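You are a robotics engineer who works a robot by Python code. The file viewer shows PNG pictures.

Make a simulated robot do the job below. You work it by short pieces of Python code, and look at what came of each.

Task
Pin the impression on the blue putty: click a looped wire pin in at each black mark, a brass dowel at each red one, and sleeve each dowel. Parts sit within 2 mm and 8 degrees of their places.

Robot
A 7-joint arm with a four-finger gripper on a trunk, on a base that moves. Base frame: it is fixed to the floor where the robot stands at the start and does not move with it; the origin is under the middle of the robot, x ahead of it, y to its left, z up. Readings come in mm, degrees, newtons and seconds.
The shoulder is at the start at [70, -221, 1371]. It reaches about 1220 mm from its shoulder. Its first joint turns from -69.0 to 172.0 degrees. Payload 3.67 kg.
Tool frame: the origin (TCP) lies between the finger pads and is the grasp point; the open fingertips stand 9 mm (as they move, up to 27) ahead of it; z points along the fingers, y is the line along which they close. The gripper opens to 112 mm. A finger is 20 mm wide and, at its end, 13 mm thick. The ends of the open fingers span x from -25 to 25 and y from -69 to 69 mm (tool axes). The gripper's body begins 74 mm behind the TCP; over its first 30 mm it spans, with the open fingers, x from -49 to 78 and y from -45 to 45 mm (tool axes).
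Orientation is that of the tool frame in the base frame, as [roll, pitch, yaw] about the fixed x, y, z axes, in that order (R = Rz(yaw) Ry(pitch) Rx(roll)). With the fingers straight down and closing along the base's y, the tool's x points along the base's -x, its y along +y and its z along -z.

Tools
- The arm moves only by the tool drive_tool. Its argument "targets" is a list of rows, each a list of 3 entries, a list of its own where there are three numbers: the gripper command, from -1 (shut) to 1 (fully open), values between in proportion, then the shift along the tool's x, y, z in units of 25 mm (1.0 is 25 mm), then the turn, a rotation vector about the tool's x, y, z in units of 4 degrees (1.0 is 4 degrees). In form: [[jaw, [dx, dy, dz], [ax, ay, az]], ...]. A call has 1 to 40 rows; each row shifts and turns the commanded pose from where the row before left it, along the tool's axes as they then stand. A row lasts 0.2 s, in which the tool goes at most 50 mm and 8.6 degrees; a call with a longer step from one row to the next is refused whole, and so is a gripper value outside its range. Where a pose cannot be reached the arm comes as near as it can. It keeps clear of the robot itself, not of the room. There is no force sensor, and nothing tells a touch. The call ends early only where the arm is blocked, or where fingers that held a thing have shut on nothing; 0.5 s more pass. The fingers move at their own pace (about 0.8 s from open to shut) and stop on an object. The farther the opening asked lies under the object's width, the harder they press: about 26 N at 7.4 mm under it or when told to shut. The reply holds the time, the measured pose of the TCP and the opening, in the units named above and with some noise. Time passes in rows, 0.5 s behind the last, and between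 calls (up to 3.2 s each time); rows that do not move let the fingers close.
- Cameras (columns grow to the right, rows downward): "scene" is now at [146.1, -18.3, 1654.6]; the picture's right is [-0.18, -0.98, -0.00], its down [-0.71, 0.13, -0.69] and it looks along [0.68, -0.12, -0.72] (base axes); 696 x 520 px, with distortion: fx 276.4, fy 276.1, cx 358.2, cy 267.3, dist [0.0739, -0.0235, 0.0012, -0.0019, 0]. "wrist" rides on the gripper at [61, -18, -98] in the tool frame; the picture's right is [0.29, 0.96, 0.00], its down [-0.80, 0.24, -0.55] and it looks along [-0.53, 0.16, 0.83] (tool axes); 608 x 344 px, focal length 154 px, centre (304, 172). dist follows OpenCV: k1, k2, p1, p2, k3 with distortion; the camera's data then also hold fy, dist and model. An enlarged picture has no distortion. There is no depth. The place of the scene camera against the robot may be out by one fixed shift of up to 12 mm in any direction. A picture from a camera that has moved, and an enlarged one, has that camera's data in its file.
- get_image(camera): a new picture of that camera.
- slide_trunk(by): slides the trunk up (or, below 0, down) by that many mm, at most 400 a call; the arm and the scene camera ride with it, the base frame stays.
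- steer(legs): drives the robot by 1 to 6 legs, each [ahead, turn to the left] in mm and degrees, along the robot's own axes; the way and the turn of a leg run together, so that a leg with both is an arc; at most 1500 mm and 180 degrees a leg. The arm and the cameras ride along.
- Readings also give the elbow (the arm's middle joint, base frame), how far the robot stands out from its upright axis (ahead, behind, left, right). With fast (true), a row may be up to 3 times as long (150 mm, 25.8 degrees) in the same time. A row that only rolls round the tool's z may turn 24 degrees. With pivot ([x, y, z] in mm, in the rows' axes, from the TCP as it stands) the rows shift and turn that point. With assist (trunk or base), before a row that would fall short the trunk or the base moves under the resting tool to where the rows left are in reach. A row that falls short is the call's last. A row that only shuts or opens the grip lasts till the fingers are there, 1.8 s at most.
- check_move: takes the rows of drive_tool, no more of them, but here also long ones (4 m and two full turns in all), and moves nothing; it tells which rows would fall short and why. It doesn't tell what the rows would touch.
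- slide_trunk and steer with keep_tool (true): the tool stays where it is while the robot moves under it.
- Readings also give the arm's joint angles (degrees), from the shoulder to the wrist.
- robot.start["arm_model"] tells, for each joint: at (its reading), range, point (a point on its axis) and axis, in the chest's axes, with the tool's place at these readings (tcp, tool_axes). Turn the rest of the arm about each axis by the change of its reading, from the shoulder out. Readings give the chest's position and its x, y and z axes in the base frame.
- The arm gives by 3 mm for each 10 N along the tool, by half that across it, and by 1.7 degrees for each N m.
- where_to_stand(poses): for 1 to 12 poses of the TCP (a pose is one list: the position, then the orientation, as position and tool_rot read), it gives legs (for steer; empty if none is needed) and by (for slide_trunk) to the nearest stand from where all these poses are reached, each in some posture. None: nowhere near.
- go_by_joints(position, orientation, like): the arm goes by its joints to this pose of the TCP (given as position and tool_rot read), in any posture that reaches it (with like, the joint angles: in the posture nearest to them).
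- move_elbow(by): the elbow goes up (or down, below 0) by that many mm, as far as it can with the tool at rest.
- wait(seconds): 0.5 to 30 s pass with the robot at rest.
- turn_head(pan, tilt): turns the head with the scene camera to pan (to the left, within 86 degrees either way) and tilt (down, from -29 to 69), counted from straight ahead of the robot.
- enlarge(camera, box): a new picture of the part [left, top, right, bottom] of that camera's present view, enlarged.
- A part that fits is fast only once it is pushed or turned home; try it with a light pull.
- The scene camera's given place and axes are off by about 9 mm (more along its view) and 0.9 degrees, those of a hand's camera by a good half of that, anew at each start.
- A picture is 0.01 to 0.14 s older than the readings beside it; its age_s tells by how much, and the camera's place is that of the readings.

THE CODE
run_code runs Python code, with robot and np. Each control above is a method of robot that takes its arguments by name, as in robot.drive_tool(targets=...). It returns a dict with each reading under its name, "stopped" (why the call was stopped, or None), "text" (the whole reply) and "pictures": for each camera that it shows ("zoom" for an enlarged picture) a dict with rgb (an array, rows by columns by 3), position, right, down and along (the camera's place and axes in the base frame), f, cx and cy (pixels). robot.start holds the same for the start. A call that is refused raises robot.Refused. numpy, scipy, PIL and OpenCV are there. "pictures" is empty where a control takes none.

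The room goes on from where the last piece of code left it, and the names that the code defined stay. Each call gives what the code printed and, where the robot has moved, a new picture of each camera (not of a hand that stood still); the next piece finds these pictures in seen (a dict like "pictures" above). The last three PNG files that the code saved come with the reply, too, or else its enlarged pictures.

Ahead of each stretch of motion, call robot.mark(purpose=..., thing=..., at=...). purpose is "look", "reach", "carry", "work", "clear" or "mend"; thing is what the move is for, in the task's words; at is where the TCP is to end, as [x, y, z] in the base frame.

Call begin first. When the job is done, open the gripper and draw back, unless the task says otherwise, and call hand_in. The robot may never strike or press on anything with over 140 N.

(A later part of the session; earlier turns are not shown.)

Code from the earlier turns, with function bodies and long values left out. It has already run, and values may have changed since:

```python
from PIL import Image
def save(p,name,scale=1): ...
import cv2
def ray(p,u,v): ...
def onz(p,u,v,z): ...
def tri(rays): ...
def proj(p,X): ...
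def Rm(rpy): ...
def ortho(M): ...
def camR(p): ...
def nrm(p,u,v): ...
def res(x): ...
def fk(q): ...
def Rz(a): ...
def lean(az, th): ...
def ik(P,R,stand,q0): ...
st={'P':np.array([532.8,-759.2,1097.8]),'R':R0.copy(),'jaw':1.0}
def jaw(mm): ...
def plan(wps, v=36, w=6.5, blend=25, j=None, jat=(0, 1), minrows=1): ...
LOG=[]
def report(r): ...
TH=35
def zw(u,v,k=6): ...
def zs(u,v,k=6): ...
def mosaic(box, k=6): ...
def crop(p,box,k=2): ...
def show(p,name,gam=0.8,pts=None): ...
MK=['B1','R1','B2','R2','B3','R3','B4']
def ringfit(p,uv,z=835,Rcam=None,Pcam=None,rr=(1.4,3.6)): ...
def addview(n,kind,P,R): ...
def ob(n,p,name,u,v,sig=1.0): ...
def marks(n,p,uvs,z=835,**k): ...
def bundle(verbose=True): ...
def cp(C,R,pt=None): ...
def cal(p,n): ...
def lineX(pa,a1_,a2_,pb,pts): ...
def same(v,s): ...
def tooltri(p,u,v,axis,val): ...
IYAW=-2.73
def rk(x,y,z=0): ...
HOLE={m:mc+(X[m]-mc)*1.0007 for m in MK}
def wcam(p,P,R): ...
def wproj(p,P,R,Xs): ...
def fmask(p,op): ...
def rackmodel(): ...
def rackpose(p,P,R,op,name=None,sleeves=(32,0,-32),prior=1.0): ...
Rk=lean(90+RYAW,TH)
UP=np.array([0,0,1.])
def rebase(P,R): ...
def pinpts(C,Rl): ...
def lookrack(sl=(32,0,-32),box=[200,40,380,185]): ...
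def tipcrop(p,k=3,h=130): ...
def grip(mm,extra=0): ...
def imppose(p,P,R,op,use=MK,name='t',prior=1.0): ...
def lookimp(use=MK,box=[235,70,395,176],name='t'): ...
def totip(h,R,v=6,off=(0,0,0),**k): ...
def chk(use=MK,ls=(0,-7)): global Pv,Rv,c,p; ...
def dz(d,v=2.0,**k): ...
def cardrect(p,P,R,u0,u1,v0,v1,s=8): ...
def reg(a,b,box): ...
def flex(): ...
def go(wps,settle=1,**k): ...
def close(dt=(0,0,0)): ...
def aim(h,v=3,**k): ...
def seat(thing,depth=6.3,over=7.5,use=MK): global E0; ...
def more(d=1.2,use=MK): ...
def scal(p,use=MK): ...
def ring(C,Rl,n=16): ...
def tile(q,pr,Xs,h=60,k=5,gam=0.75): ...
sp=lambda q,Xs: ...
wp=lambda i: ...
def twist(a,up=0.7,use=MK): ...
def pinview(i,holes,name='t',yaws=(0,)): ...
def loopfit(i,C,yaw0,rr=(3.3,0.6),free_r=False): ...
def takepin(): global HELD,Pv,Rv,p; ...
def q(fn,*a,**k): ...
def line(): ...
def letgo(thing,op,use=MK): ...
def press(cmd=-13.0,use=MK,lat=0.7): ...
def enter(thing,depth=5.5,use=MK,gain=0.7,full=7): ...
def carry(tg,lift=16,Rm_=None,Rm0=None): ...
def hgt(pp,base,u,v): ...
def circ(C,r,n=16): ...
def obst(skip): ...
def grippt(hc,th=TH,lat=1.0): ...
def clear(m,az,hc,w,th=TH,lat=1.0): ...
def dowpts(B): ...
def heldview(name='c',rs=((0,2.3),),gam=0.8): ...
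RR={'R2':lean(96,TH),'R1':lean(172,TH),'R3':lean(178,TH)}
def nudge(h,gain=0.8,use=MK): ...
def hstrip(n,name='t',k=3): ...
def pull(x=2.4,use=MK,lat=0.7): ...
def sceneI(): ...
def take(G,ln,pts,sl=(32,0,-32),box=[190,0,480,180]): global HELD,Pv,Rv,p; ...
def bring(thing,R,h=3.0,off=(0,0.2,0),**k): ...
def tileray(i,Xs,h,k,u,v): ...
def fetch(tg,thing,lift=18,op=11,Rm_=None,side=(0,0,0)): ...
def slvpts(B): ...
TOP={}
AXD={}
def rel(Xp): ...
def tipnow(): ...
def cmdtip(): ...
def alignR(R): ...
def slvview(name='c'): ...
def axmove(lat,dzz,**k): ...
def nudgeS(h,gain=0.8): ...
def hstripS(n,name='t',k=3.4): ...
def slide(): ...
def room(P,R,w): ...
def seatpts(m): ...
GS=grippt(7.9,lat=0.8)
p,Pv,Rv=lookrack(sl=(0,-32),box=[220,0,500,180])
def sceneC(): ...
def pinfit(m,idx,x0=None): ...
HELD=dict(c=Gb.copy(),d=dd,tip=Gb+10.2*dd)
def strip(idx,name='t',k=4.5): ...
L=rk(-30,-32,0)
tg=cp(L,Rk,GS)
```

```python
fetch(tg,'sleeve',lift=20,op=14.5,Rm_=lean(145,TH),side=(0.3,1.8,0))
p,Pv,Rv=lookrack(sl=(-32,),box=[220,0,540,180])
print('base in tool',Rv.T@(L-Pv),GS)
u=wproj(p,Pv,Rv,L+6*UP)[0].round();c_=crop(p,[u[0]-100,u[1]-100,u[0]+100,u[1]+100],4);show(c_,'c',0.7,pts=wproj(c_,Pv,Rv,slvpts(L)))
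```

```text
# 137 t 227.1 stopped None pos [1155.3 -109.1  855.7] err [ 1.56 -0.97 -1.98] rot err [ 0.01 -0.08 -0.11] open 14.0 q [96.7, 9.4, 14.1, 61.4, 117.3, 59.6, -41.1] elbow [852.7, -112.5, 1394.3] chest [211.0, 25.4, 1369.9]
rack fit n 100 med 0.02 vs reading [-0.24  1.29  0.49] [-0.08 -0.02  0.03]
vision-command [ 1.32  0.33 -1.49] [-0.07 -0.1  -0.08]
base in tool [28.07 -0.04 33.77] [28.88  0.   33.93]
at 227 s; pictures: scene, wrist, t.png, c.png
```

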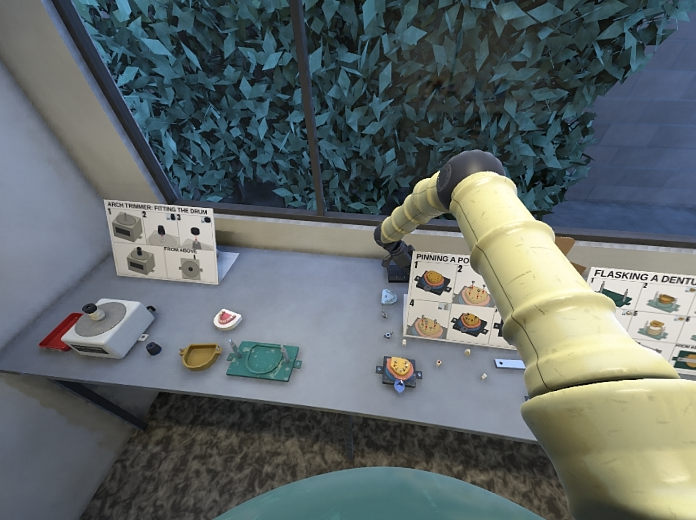

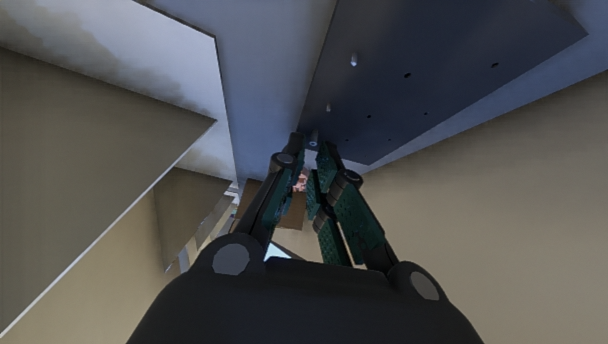

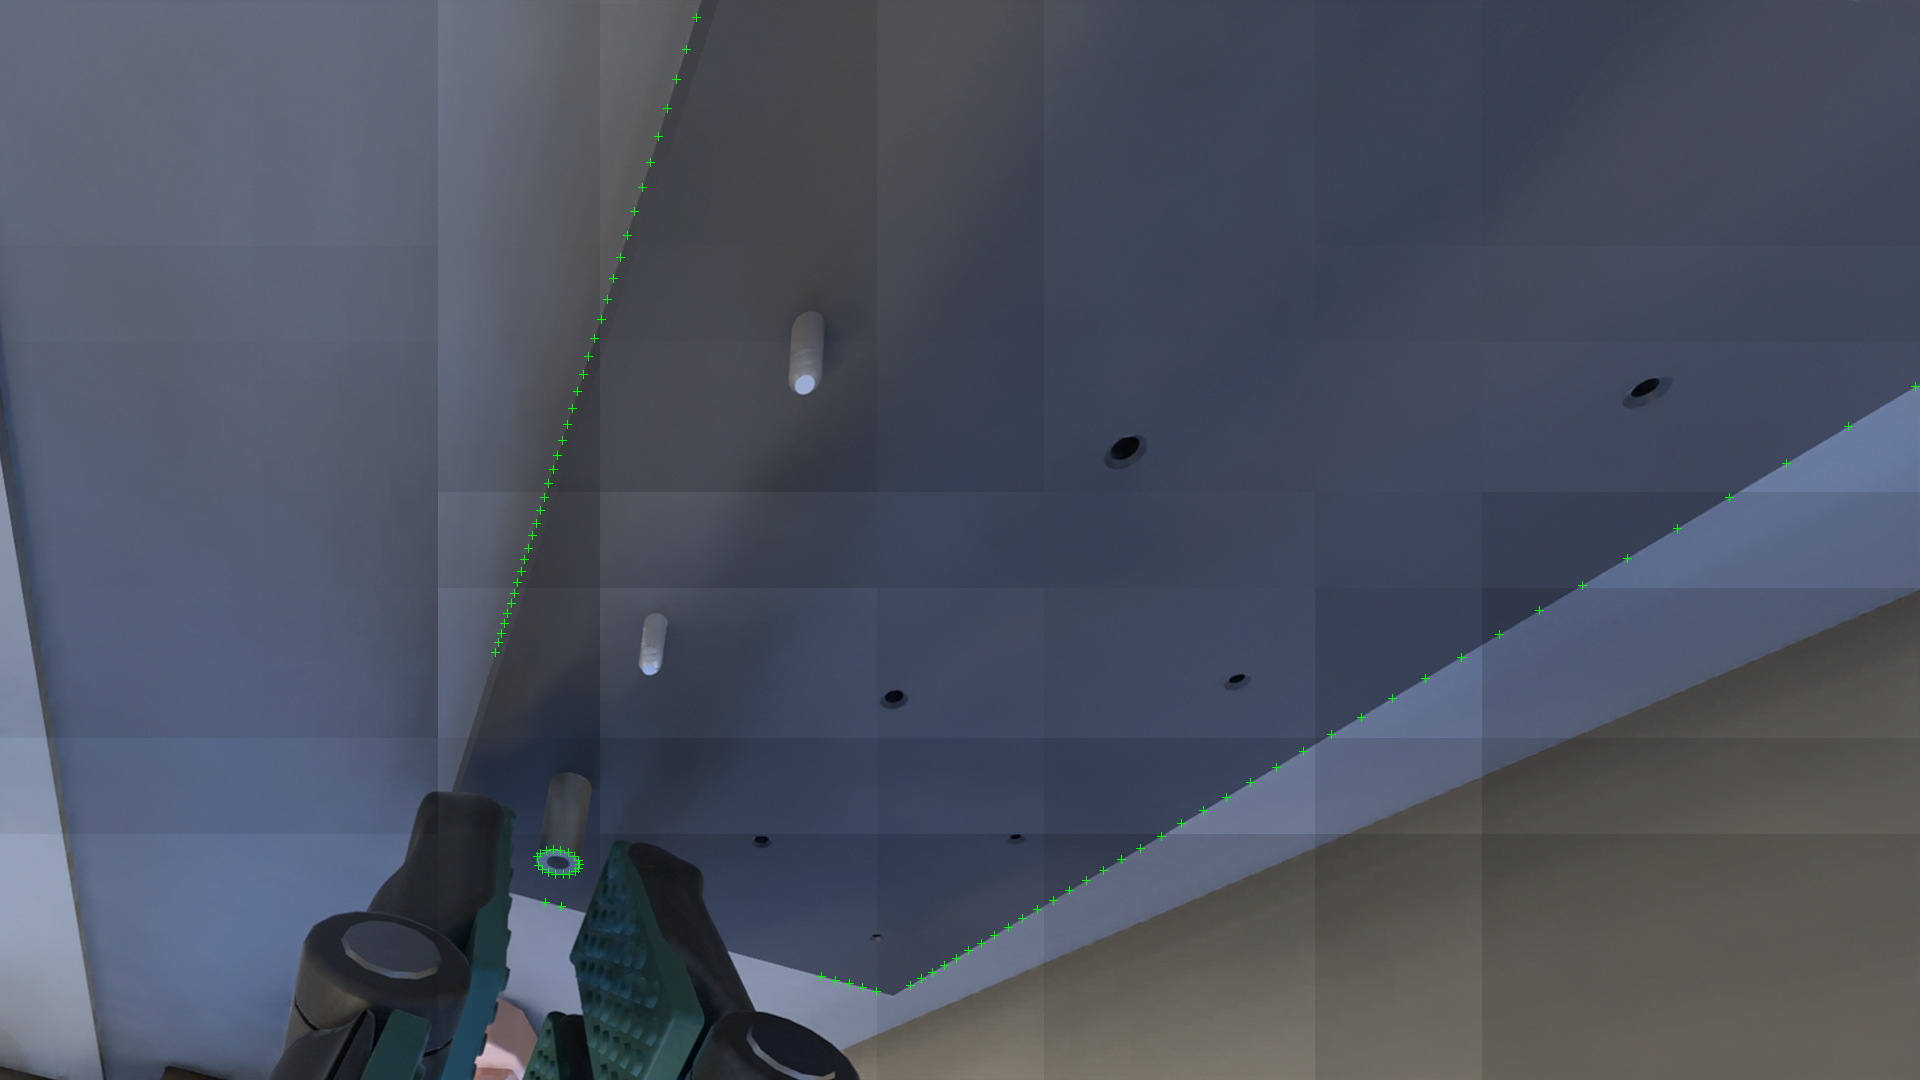

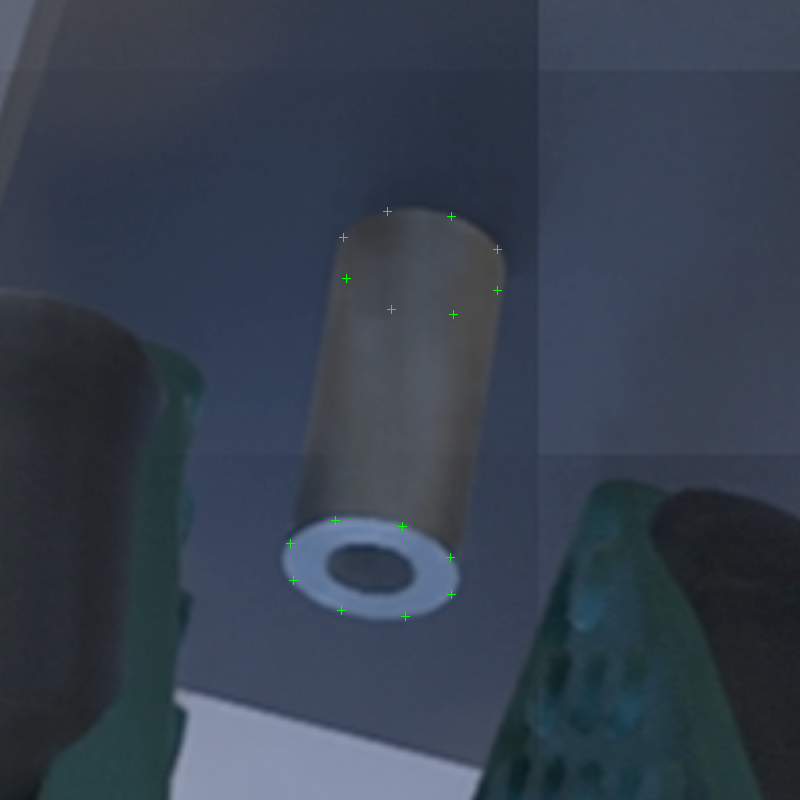

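```python
take(GS,0,slvpts,sl=(),box=[220,0,540,180]);HELD['d'][1]=0;hole='R1'
Rs_=alignR(RR[hole]);T=cp(TOP[hole]-16.8*AXD[hole],Rs_,HELD['tip']);print('az',np.degrees(np.arctan2(Rs_[1,0],Rs_[0,0])),room(*T,6),room(*T,14),room(*T,17),room(T[0]+[1,-1.3,-1.2],T[1],14))
for az in (165,170,175,180,185):
    T=cp(TOP[hole]-16.8*AXD[hole],alignR(lean(az,TH)),HELD['tip']);print(az,room(*T,6),room(*T,14),room(T[0]+[1,-1.3,-1.2],T[1],14))
```

```text
# 138 t 227.9 stopped None pos [1154.6 -107.8  856.6] err [ 0.86  0.33 -1.08] rot err [ 0.11 -0.08 -0.11] open 6.1 q [96.7, 9.4, 14.1, 61.3, 117.3, 59.7, -41.2] elbow [853.7, -116.2, 1396.1] chest [210.8, 25.3, 1369.9]
rack fit n 86 med 0.02 vs reading [0.89 0.7  0.12] [-0.17  0.01  0.02]
vision-command [ 1.75  1.03 -0.96] [-0.06 -0.07 -0.09]
base in tool [27.81 -0.49 34.6 ] [28.88  0.   33.93]
az 171.1098218798569 2.41 2.41 2.41 2.64
165 1.11 0.45 0.79
170 1.9 1.86 2.13
175 3.07 3.07 3.08
180 3.5 3.5 3.05
185 3.83 3.83 2.95
at 228 s; pictures: scene, wrist, t.png
```

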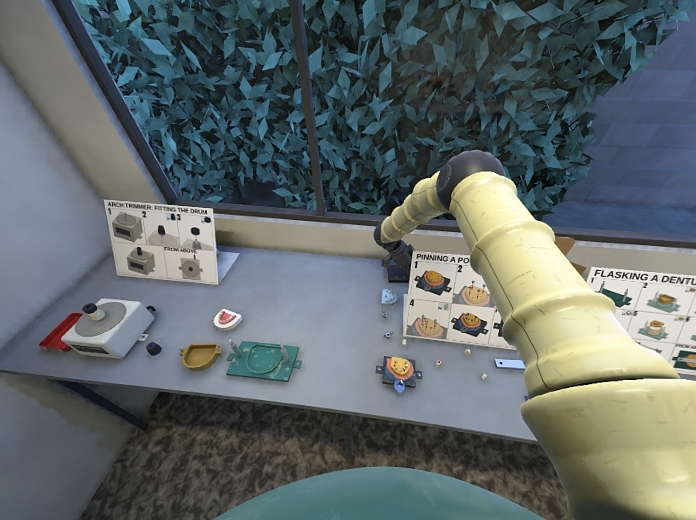

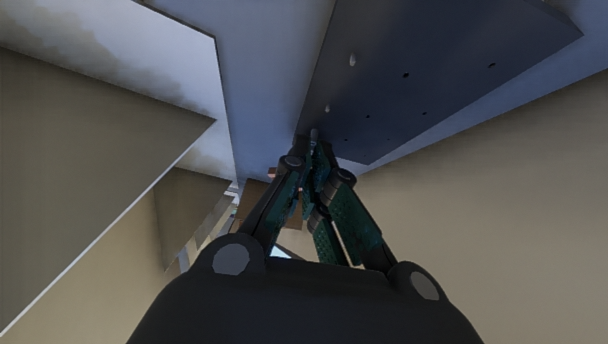

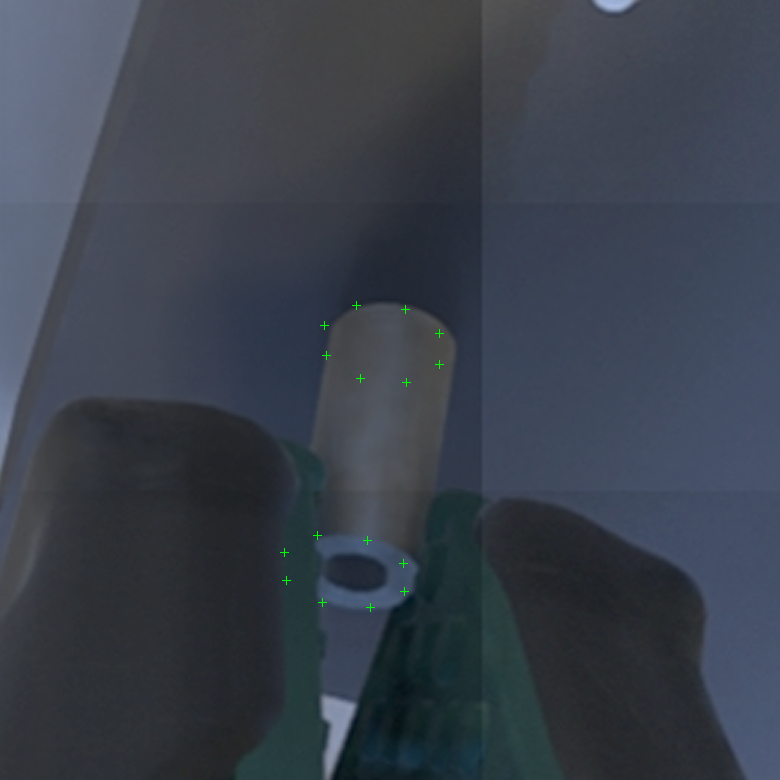

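```python
HELD['c'][1]=0.03;HELD['tip']=HELD['c'].copy()
bring('sleeve',alignR(lean(178,TH)),h=0,off=TOP[hole]-HOLE[hole]+5.2*AXD[hole]+[0.9,3.3,0],Rm0=lean(98,TH),Rm_=lean(142,TH))
q(chk);line();slvview()
```

```text
# 139 t 233.8 stopped None pos [755.1 -23.3 914.3] err [ 0.72 -0.32 -1.21] rot err [-0.05 -0.03  0.31] open 6.1 q [112.9, -4.9, 8.1, 138.0, 20.5, 62.5, 7.0] elbow [794.3, 4.1, 1540.2] chest [208.2, 25.6, 1371.6]
139 cmd [0.9 3.3 5.2] tip [-0.4   0.97  4.36] lag -0.84 open 6.1 stop None
at 234 s; pictures: scene, wrist, c.png
```

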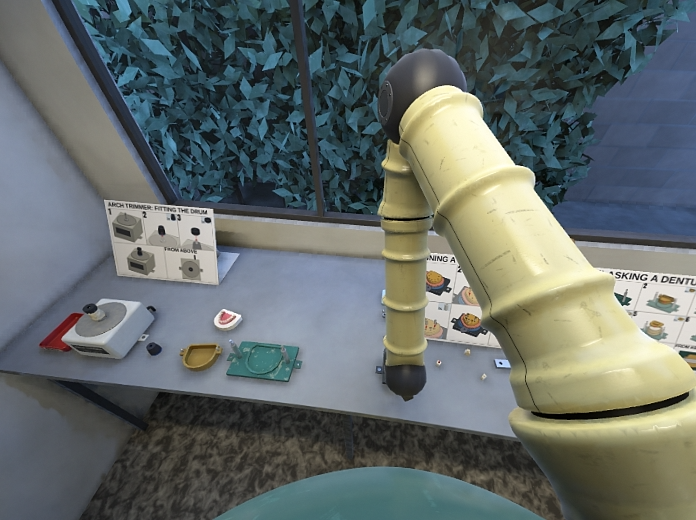

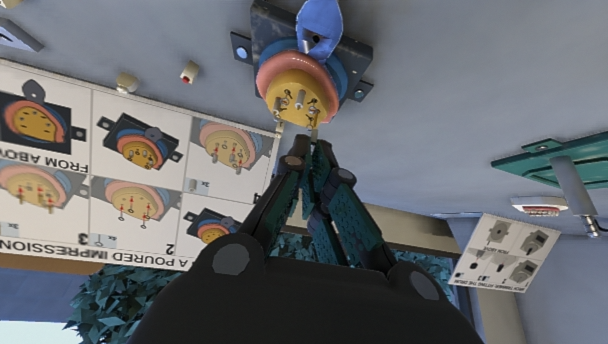

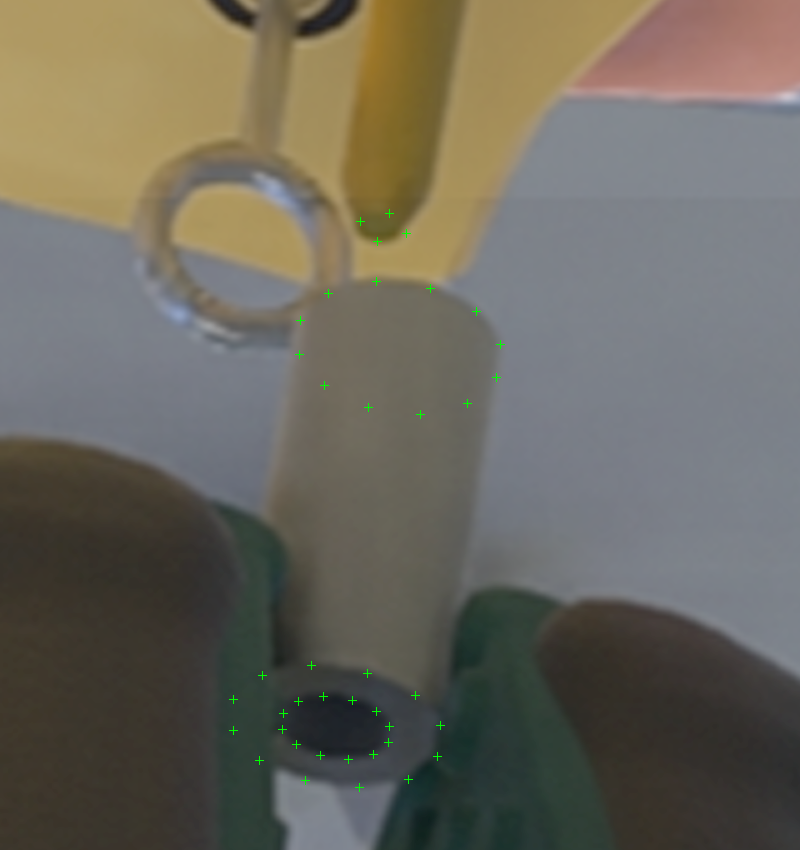

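```python
nudgeS(2.0,gain=0.9);slvview()
```

```text
140 cmd [1.26 2.42 2.84] tip [0.42 0.14 1.42] lag -1.42 open 6.1 stop None
at 235 s; pictures: scene, wrist, c.png
```

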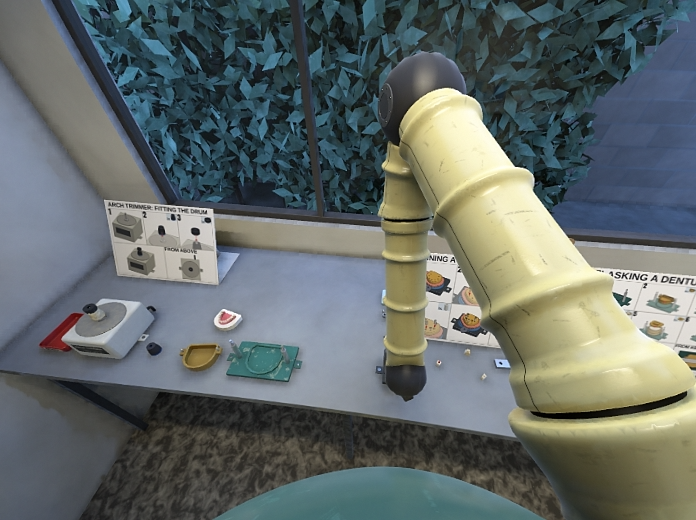

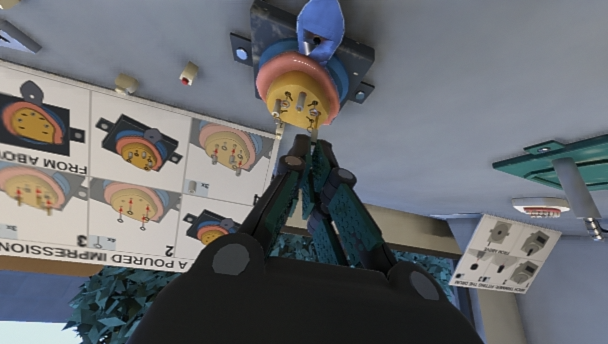

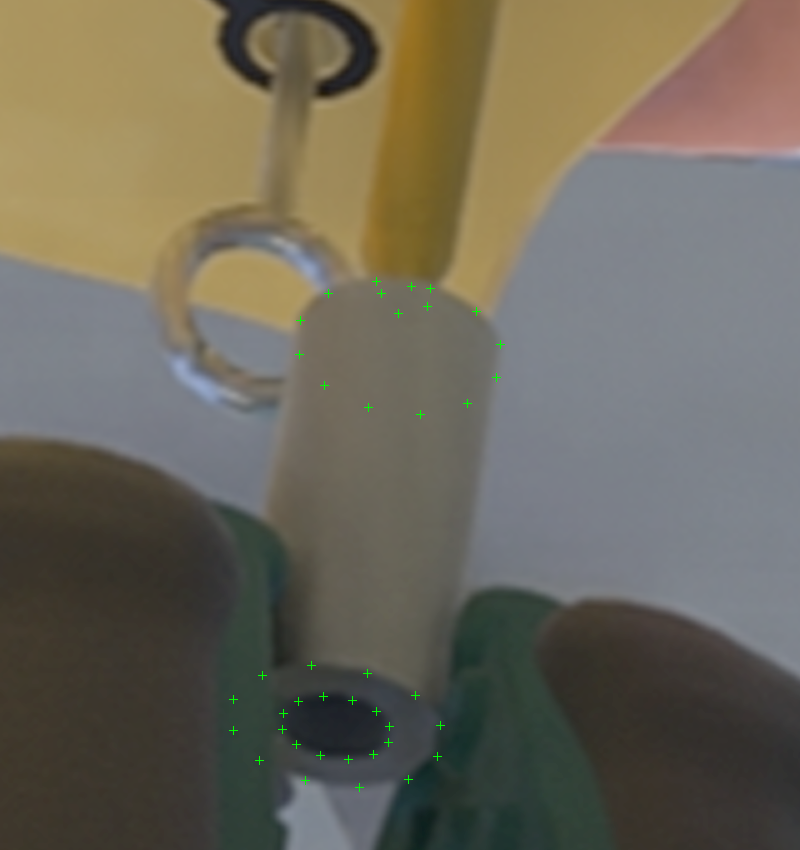

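```python
ok=slide();print(ok,room(Pv,Rv,6))
if ok:
    t=tipnow();axmove(-0.5*t[:2],-20.5-cmdtip()[2],v=2.6,settle=1);print(room(Pv,Rv,6))
slvview();hstripS(5,k=3)
```

```text
141 cmd [ 1.01  2.34 -3.5 ] tip [ 0.58 -0.44 -4.75] lag -1.25 open 6.1 stop None
142 cmd [ 0.66  2.6  -9.5 ] tip [ -0.06  -0.72 -10.28] lag -0.78 open 6.1 stop None
143 cmd [  0.69   3.03 -15.5 ] tip [ -0.12   0.38 -16.3 ] lag -0.79 open 6.1 stop None
True 3.55
144 cmd [  0.75   2.84 -20.5 ] tip [ -0.25   0.3  -16.77] lag 3.73 open 6.1 stop None
3.07
at 240 s; pictures: scene, wrist, c.png, t.png
```

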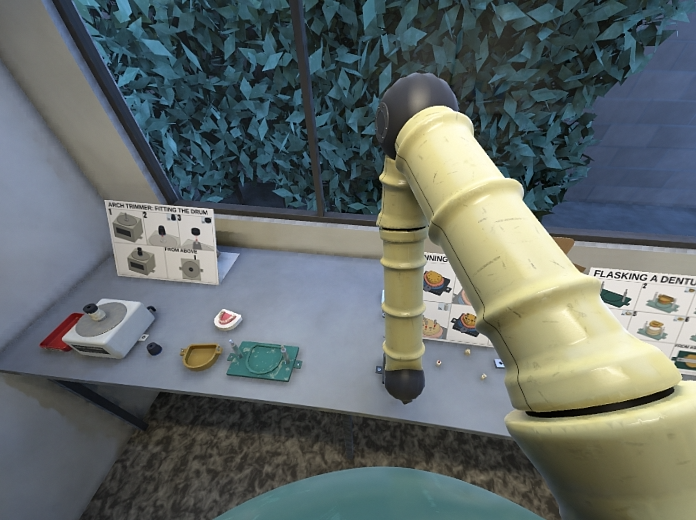

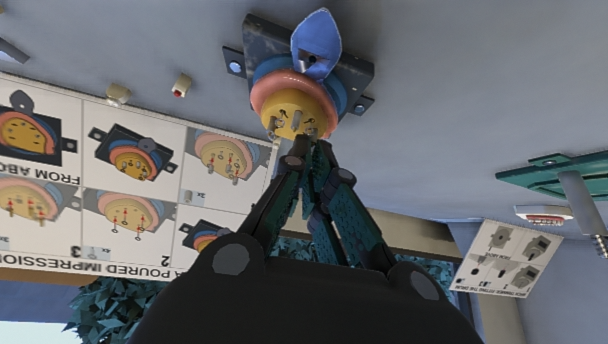

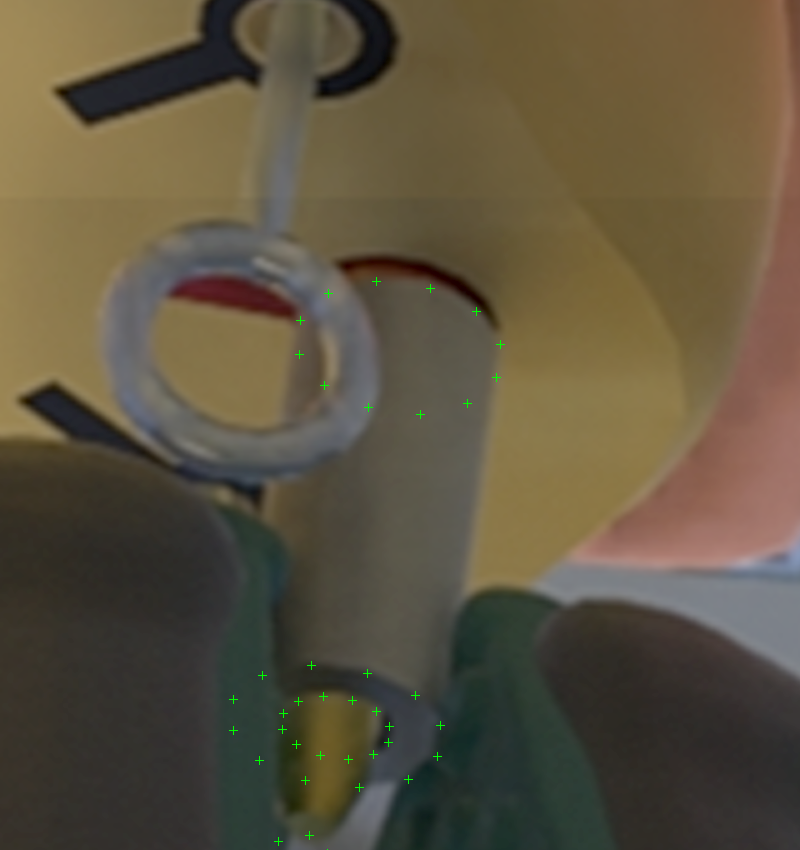

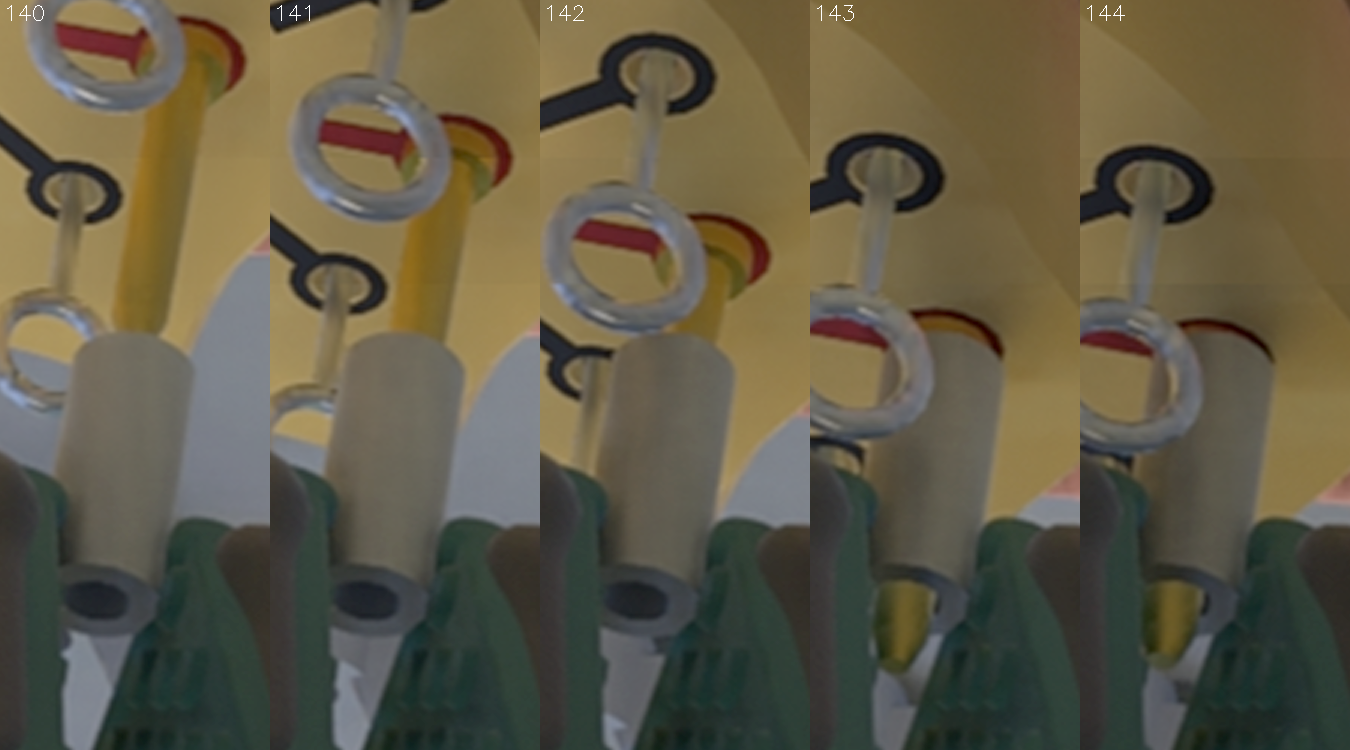

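```python
pull(1.0,lat=0);letgo('sleeve',14)
print('sleeve top in tool',Rv.T@(HOLE[hole]+14.4*UP-Pv),room(Pv,Rv,14))
Image.fromarray(tile(p,wp(len(LOG)-1),seatpts(hole),75,5)).save('t.png')
```

```text
145 cmd [  0.92   2.92 -15.77] tip [ -0.18   0.3  -16.67] lag -0.9 open 6.1 stop None
  rose 0.1
146 cmd [  0.92   2.92 -15.77] tip [ -0.02   0.21 -17.7 ] lag -1.93 open 13.9 stop None
  sprang -1.03
sleeve top in tool [19.21  0.12 23.4 ] 2.85
at 241 s; pictures: scene, wrist, c.png, t.png
```

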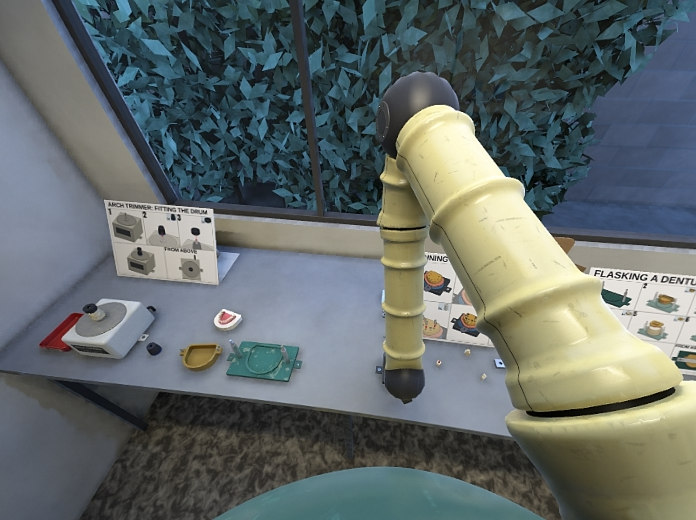

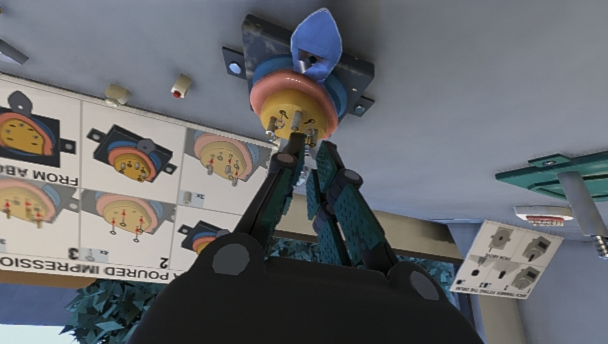

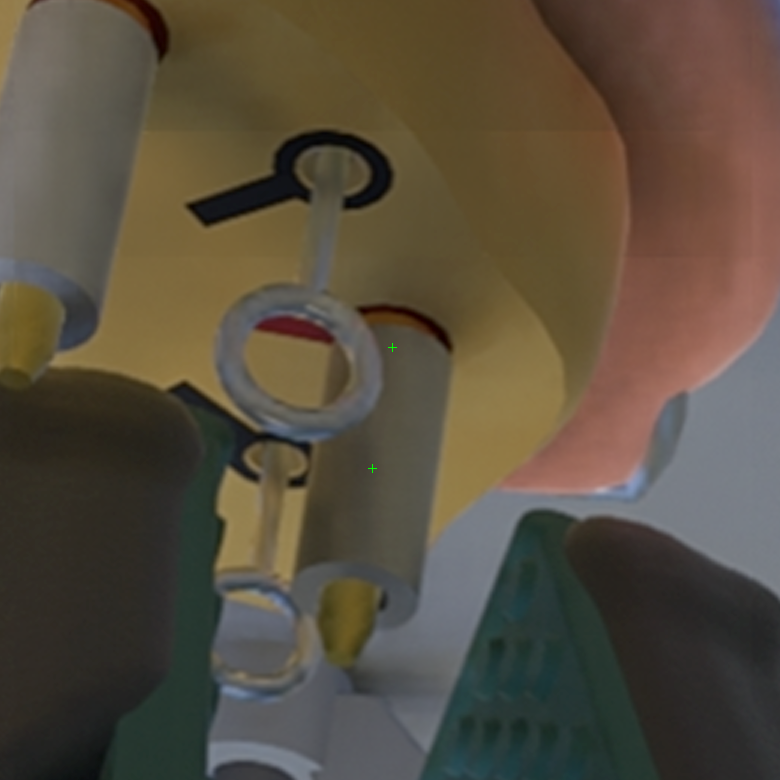

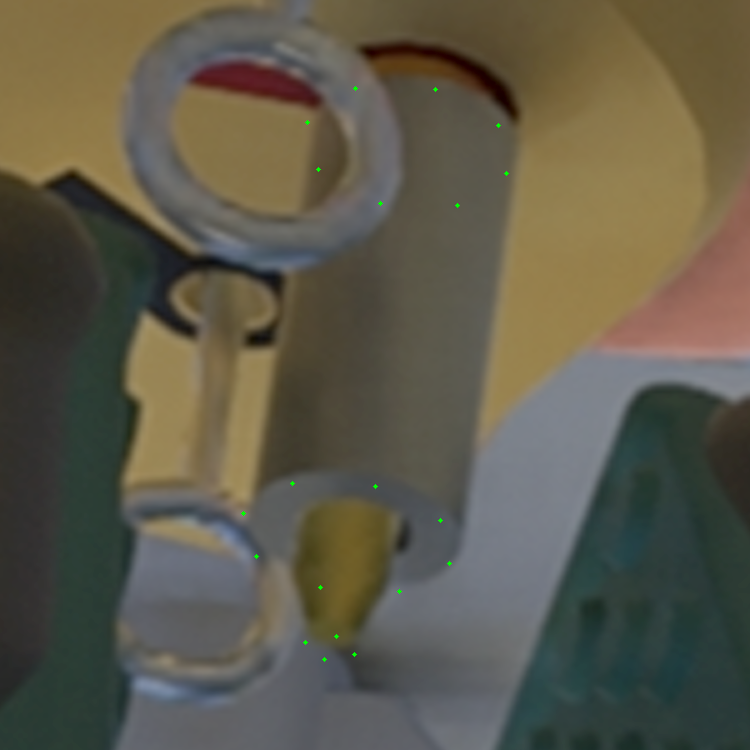

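```python
P0,R0=st['P'].copy(),st['R'].copy()
robot.mark(purpose='clear',thing='impression',at=(P0+30*UP).tolist())
r=robot.drive_tool(targets=[[st['jaw'],(R0.T@UP*d/25).tolist(),[0,0,0]] for d in(2.5,6,9,8,4.5,0)]);rebase(P0+30*UP,R0);q(report,r)
p,Pv,Rv=lookimp(MK,box=[235,55,395,161],name=None);n=len(LOG)-1
ph=np.radians(np.arange(0,360,30))
pts=np.vstack([seatpts(m) if m[0]=='R' else HOLE[m]+10.2*UP+(Rz(IYAW)@np.array([0*ph,3.2*np.cos(ph),3.2*np.sin(ph)])).T for m in MK])
u=wproj(p,Pv,Rv,pts);b=[u[:,0].min()-30,u[:,1].min()-30,u[:,0].max()+30,u[:,1].max()+30];c_=crop(p,[round(x) for x in b],3.5)
show(c_,'c',0.7,pts=wproj(c_,Pv,Rv,pts));show(c_,'t',0.7)
for m,idx in(('B1',[136,139,n]),('B2',[139,143,146,n]),('B3',[129,139,146,n]),('B4',[139,n])): pinfit(m,idx)
```

```text
imp fit n 340 med 0.11 vs reading [-2.14 -2.51  0.19] [ 0.02 -0.08  0.1 ] rad [2.67 1.69 3.04 2.26]
vision-command [-0.1  -2.39 -1.25] [-0.02  0.09  0.3 ]
B1 dx,dy,height,yaw [-0.11  0.2  10.45 -1.49] lean 0.9
B2 dx,dy,height,yaw [-0.11 -0.12 10.14 -0.48] lean 0.7
B3 dx,dy,height,yaw [-0.12 -0.01 10.5   2.31] lean 0.5
B4 dx,dy,height,yaw [-0.57 -0.25 10.76  2.41] lean 2.5
at 243 s; pictures: scene, wrist, c.png, t.png
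```

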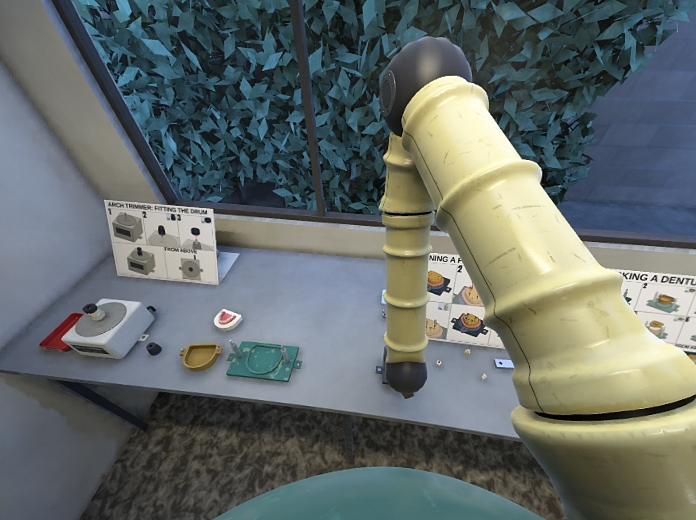

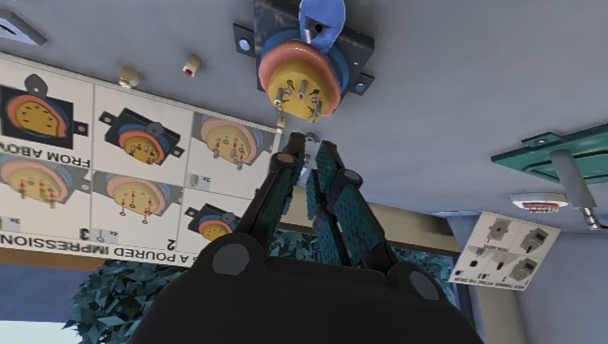

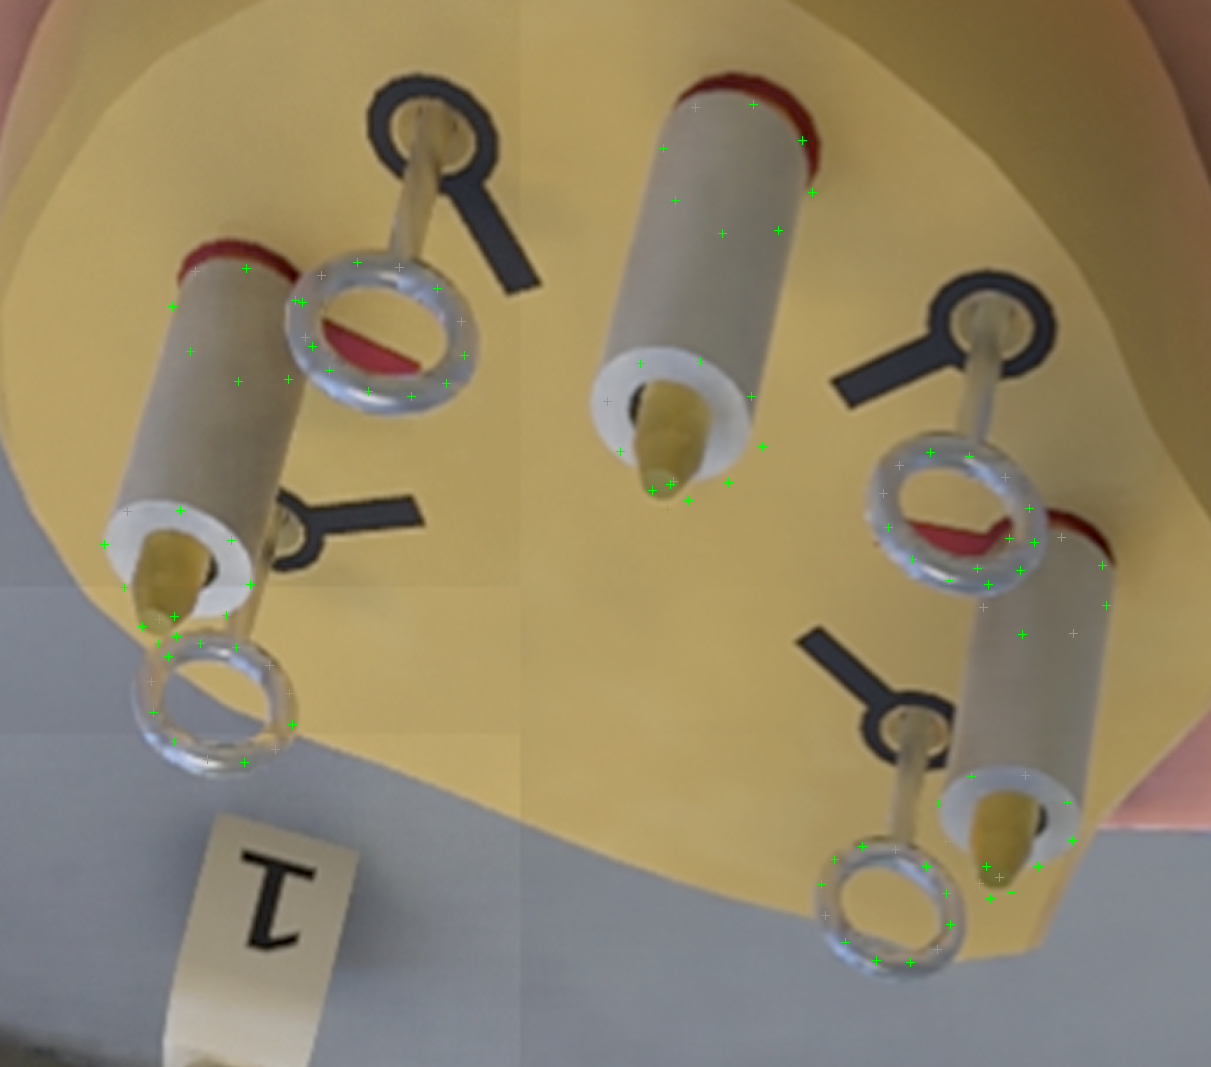

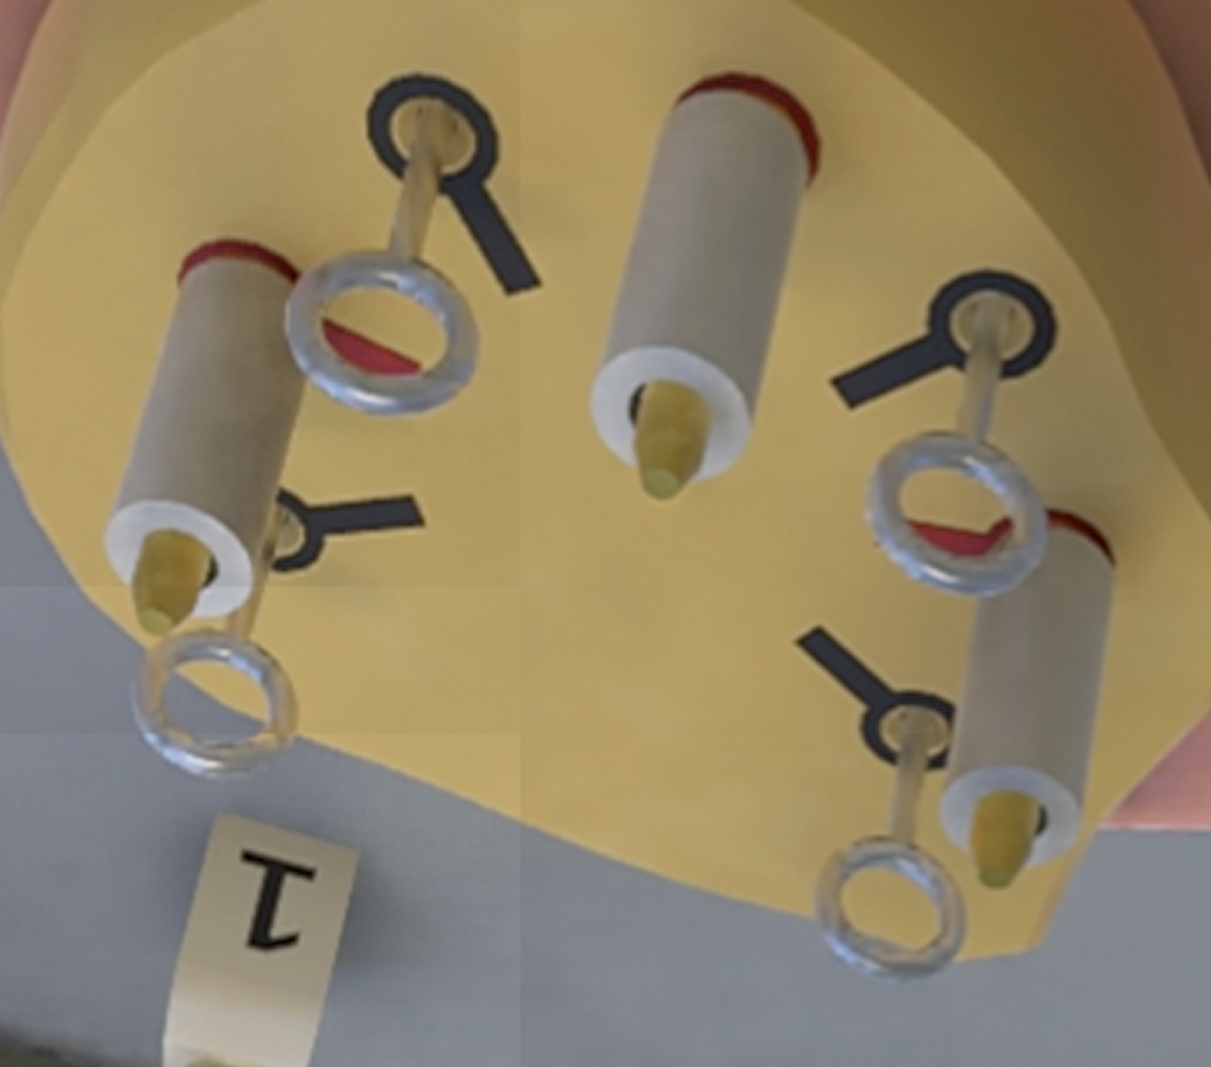

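```python
for idx in ([99,100],[108,109],[139,140],[130],[n],[72,73],[72,73,139,n]):
    try: print(idx,end=' ');pinfit('B4',idx)
    except Exception as e: print('err',e)
ims=[]
for b in ([95,170,185,225],[190,110,280,175],[5,85,85,150],[105,120,190,175]):
    z=robot.enlarge(camera='wrist',box=b)['pictures']['zoom']['rgb'][::-1,::-1];ims.append(cv2.resize(z,(int(z.shape[1]*400/z.shape[0]),400)))
W=max(ims[0].shape[1]+ims[1].shape[1],ims[2].shape[1]+ims[3].shape[1]);o=np.zeros((800,W,3),np.uint8)
a=np.hstack(ims[:2]);o[:400,:a.shape[1]]=a;a=np.hstack(ims[2:]);o[400:,:a.shape[1]]=a
Image.fromarray(o).save('t.png')
```

```text
[99, 100] B4 dx,dy,height,yaw [-1.04 -0.1  11.01  4.52] lean 4.1
[108, 109] B4 dx,dy,height,yaw [ 0.05 -0.25 10.17  4.95] lean 1.1
[139, 140] B4 dx,dy,height,yaw [-1.06 -0.12 11.2   0.74] lean 4.2
[130] B4 dx,dy,height,yaw [-0.75 -0.14 10.94  1.88] lean 3.0
[147] B4 dx,dy,height,yaw [-0.44 -0.29 10.63  3.24] lean 2.1
[72, 73] B4 dx,dy,height,yaw [ 1.27  1.03 10.14 -7.49] lean 6.9
[72, 73, 139, 147] B4 dx,dy,height,yaw [-0.27 -0.28 10.51  2.71] lean 1.6
at 243 s; pictures: t.png
```

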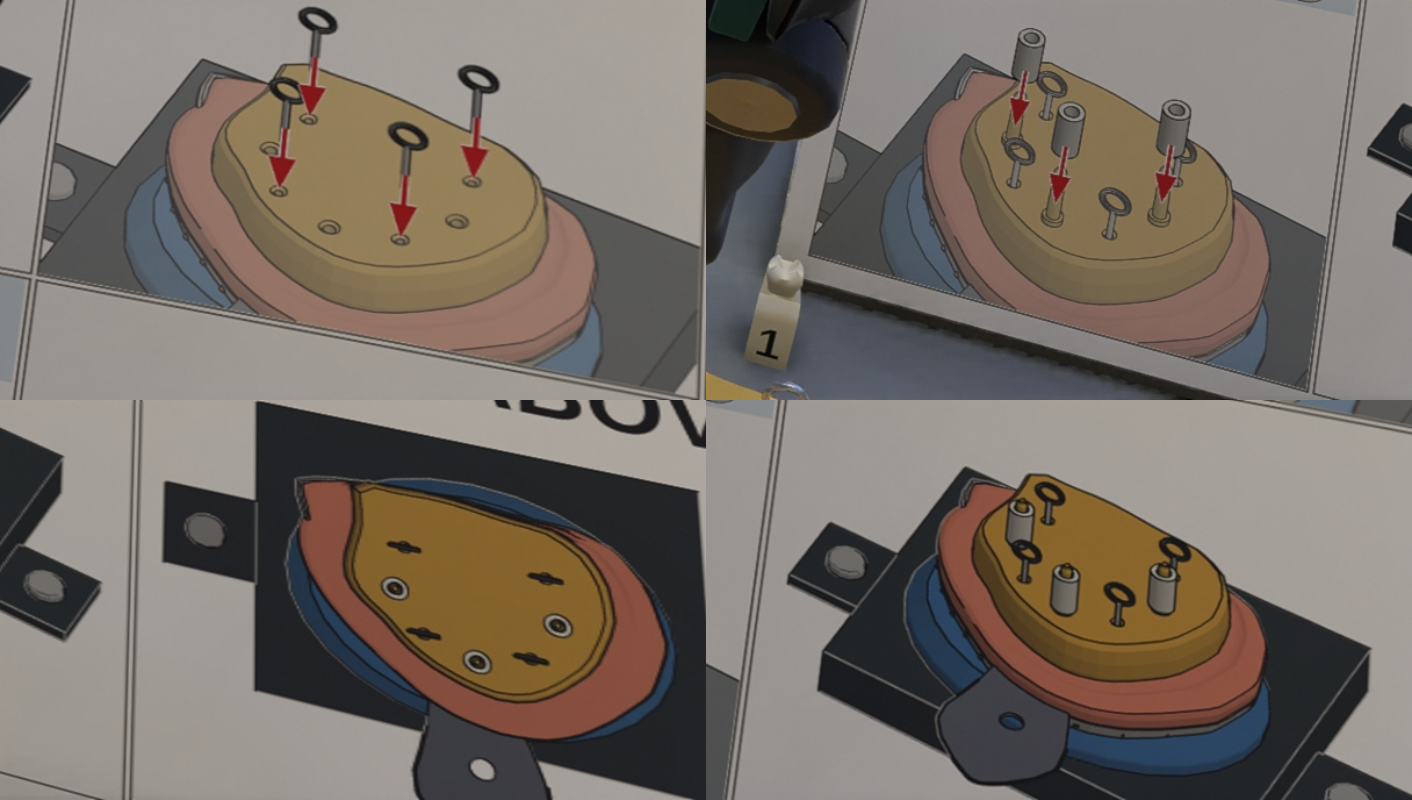

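```python
Pe=st['P']+[10,130,110]
robot.mark(purpose='clear',thing='impression',at=Pe.tolist())
go([(st['P']+[0,10,45],st['R']),(Pe,st['R'])],v=34,blend=20,j=1.0,jat=(0.3,1),settle=1)
z=robot.enlarge(camera='scene',box=[365,345,435,400])['pictures']['zoom']['rgb'];Image.fromarray(z).save('t.png')
z=robot.enlarge(camera='scene',box=[350,235,560,410])['pictures']['zoom']['rgb'];Image.fromarray(z).save('c.png')
```

```text
rows 9 # 148 t 244.6 stopped None pos [ 767.3  104.6 1032.6] err [ 2.15 -2.38 -1.94] rot err [ 0.04  0.07 -0.03] open 111.8 q [131.8, -11.2, 23.5, 136.6, 44.4, 47.6, -4.9] elbow [691.7, 42.8, 1684.6] chest [211.1, 26.6, 1370.6]
at 245 s; pictures: scene, wrist, t.png, c.png
```

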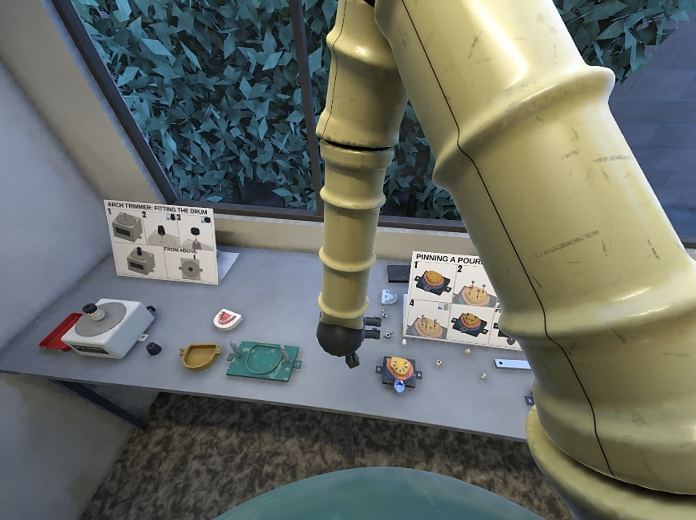

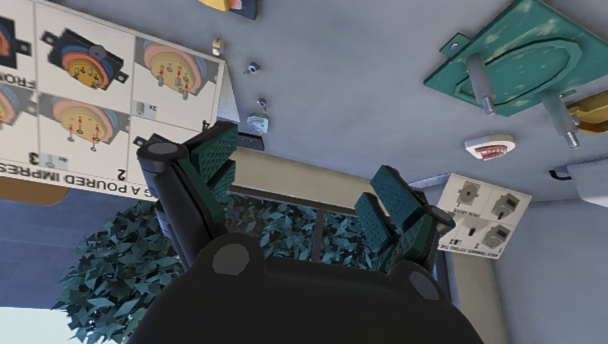

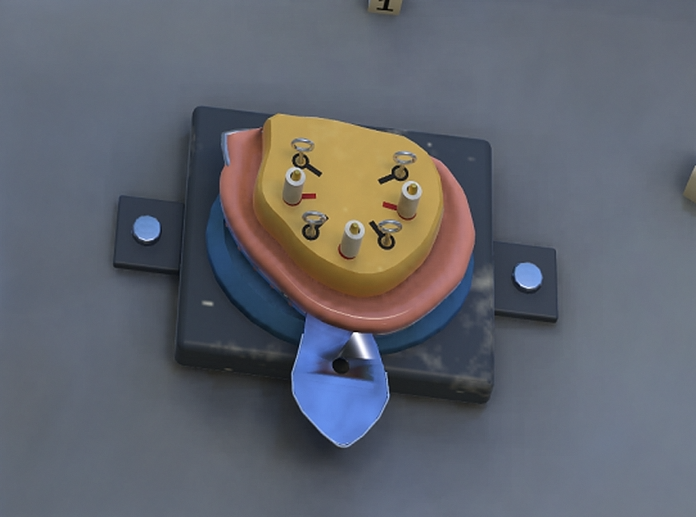

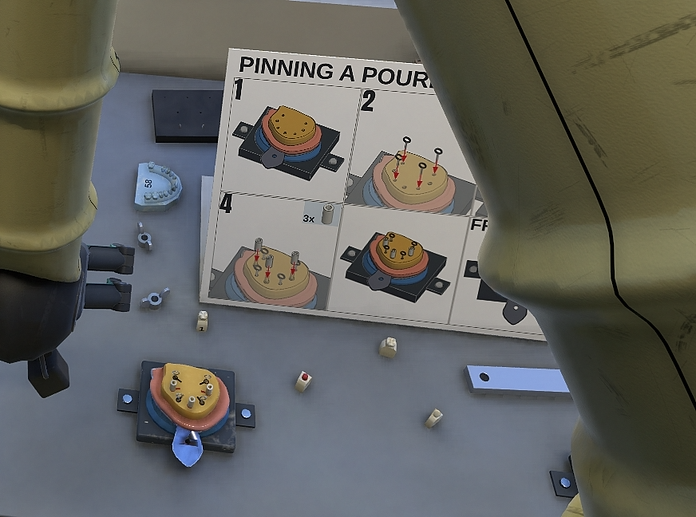

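Request:
hand_in()

```text
Handed in.
```

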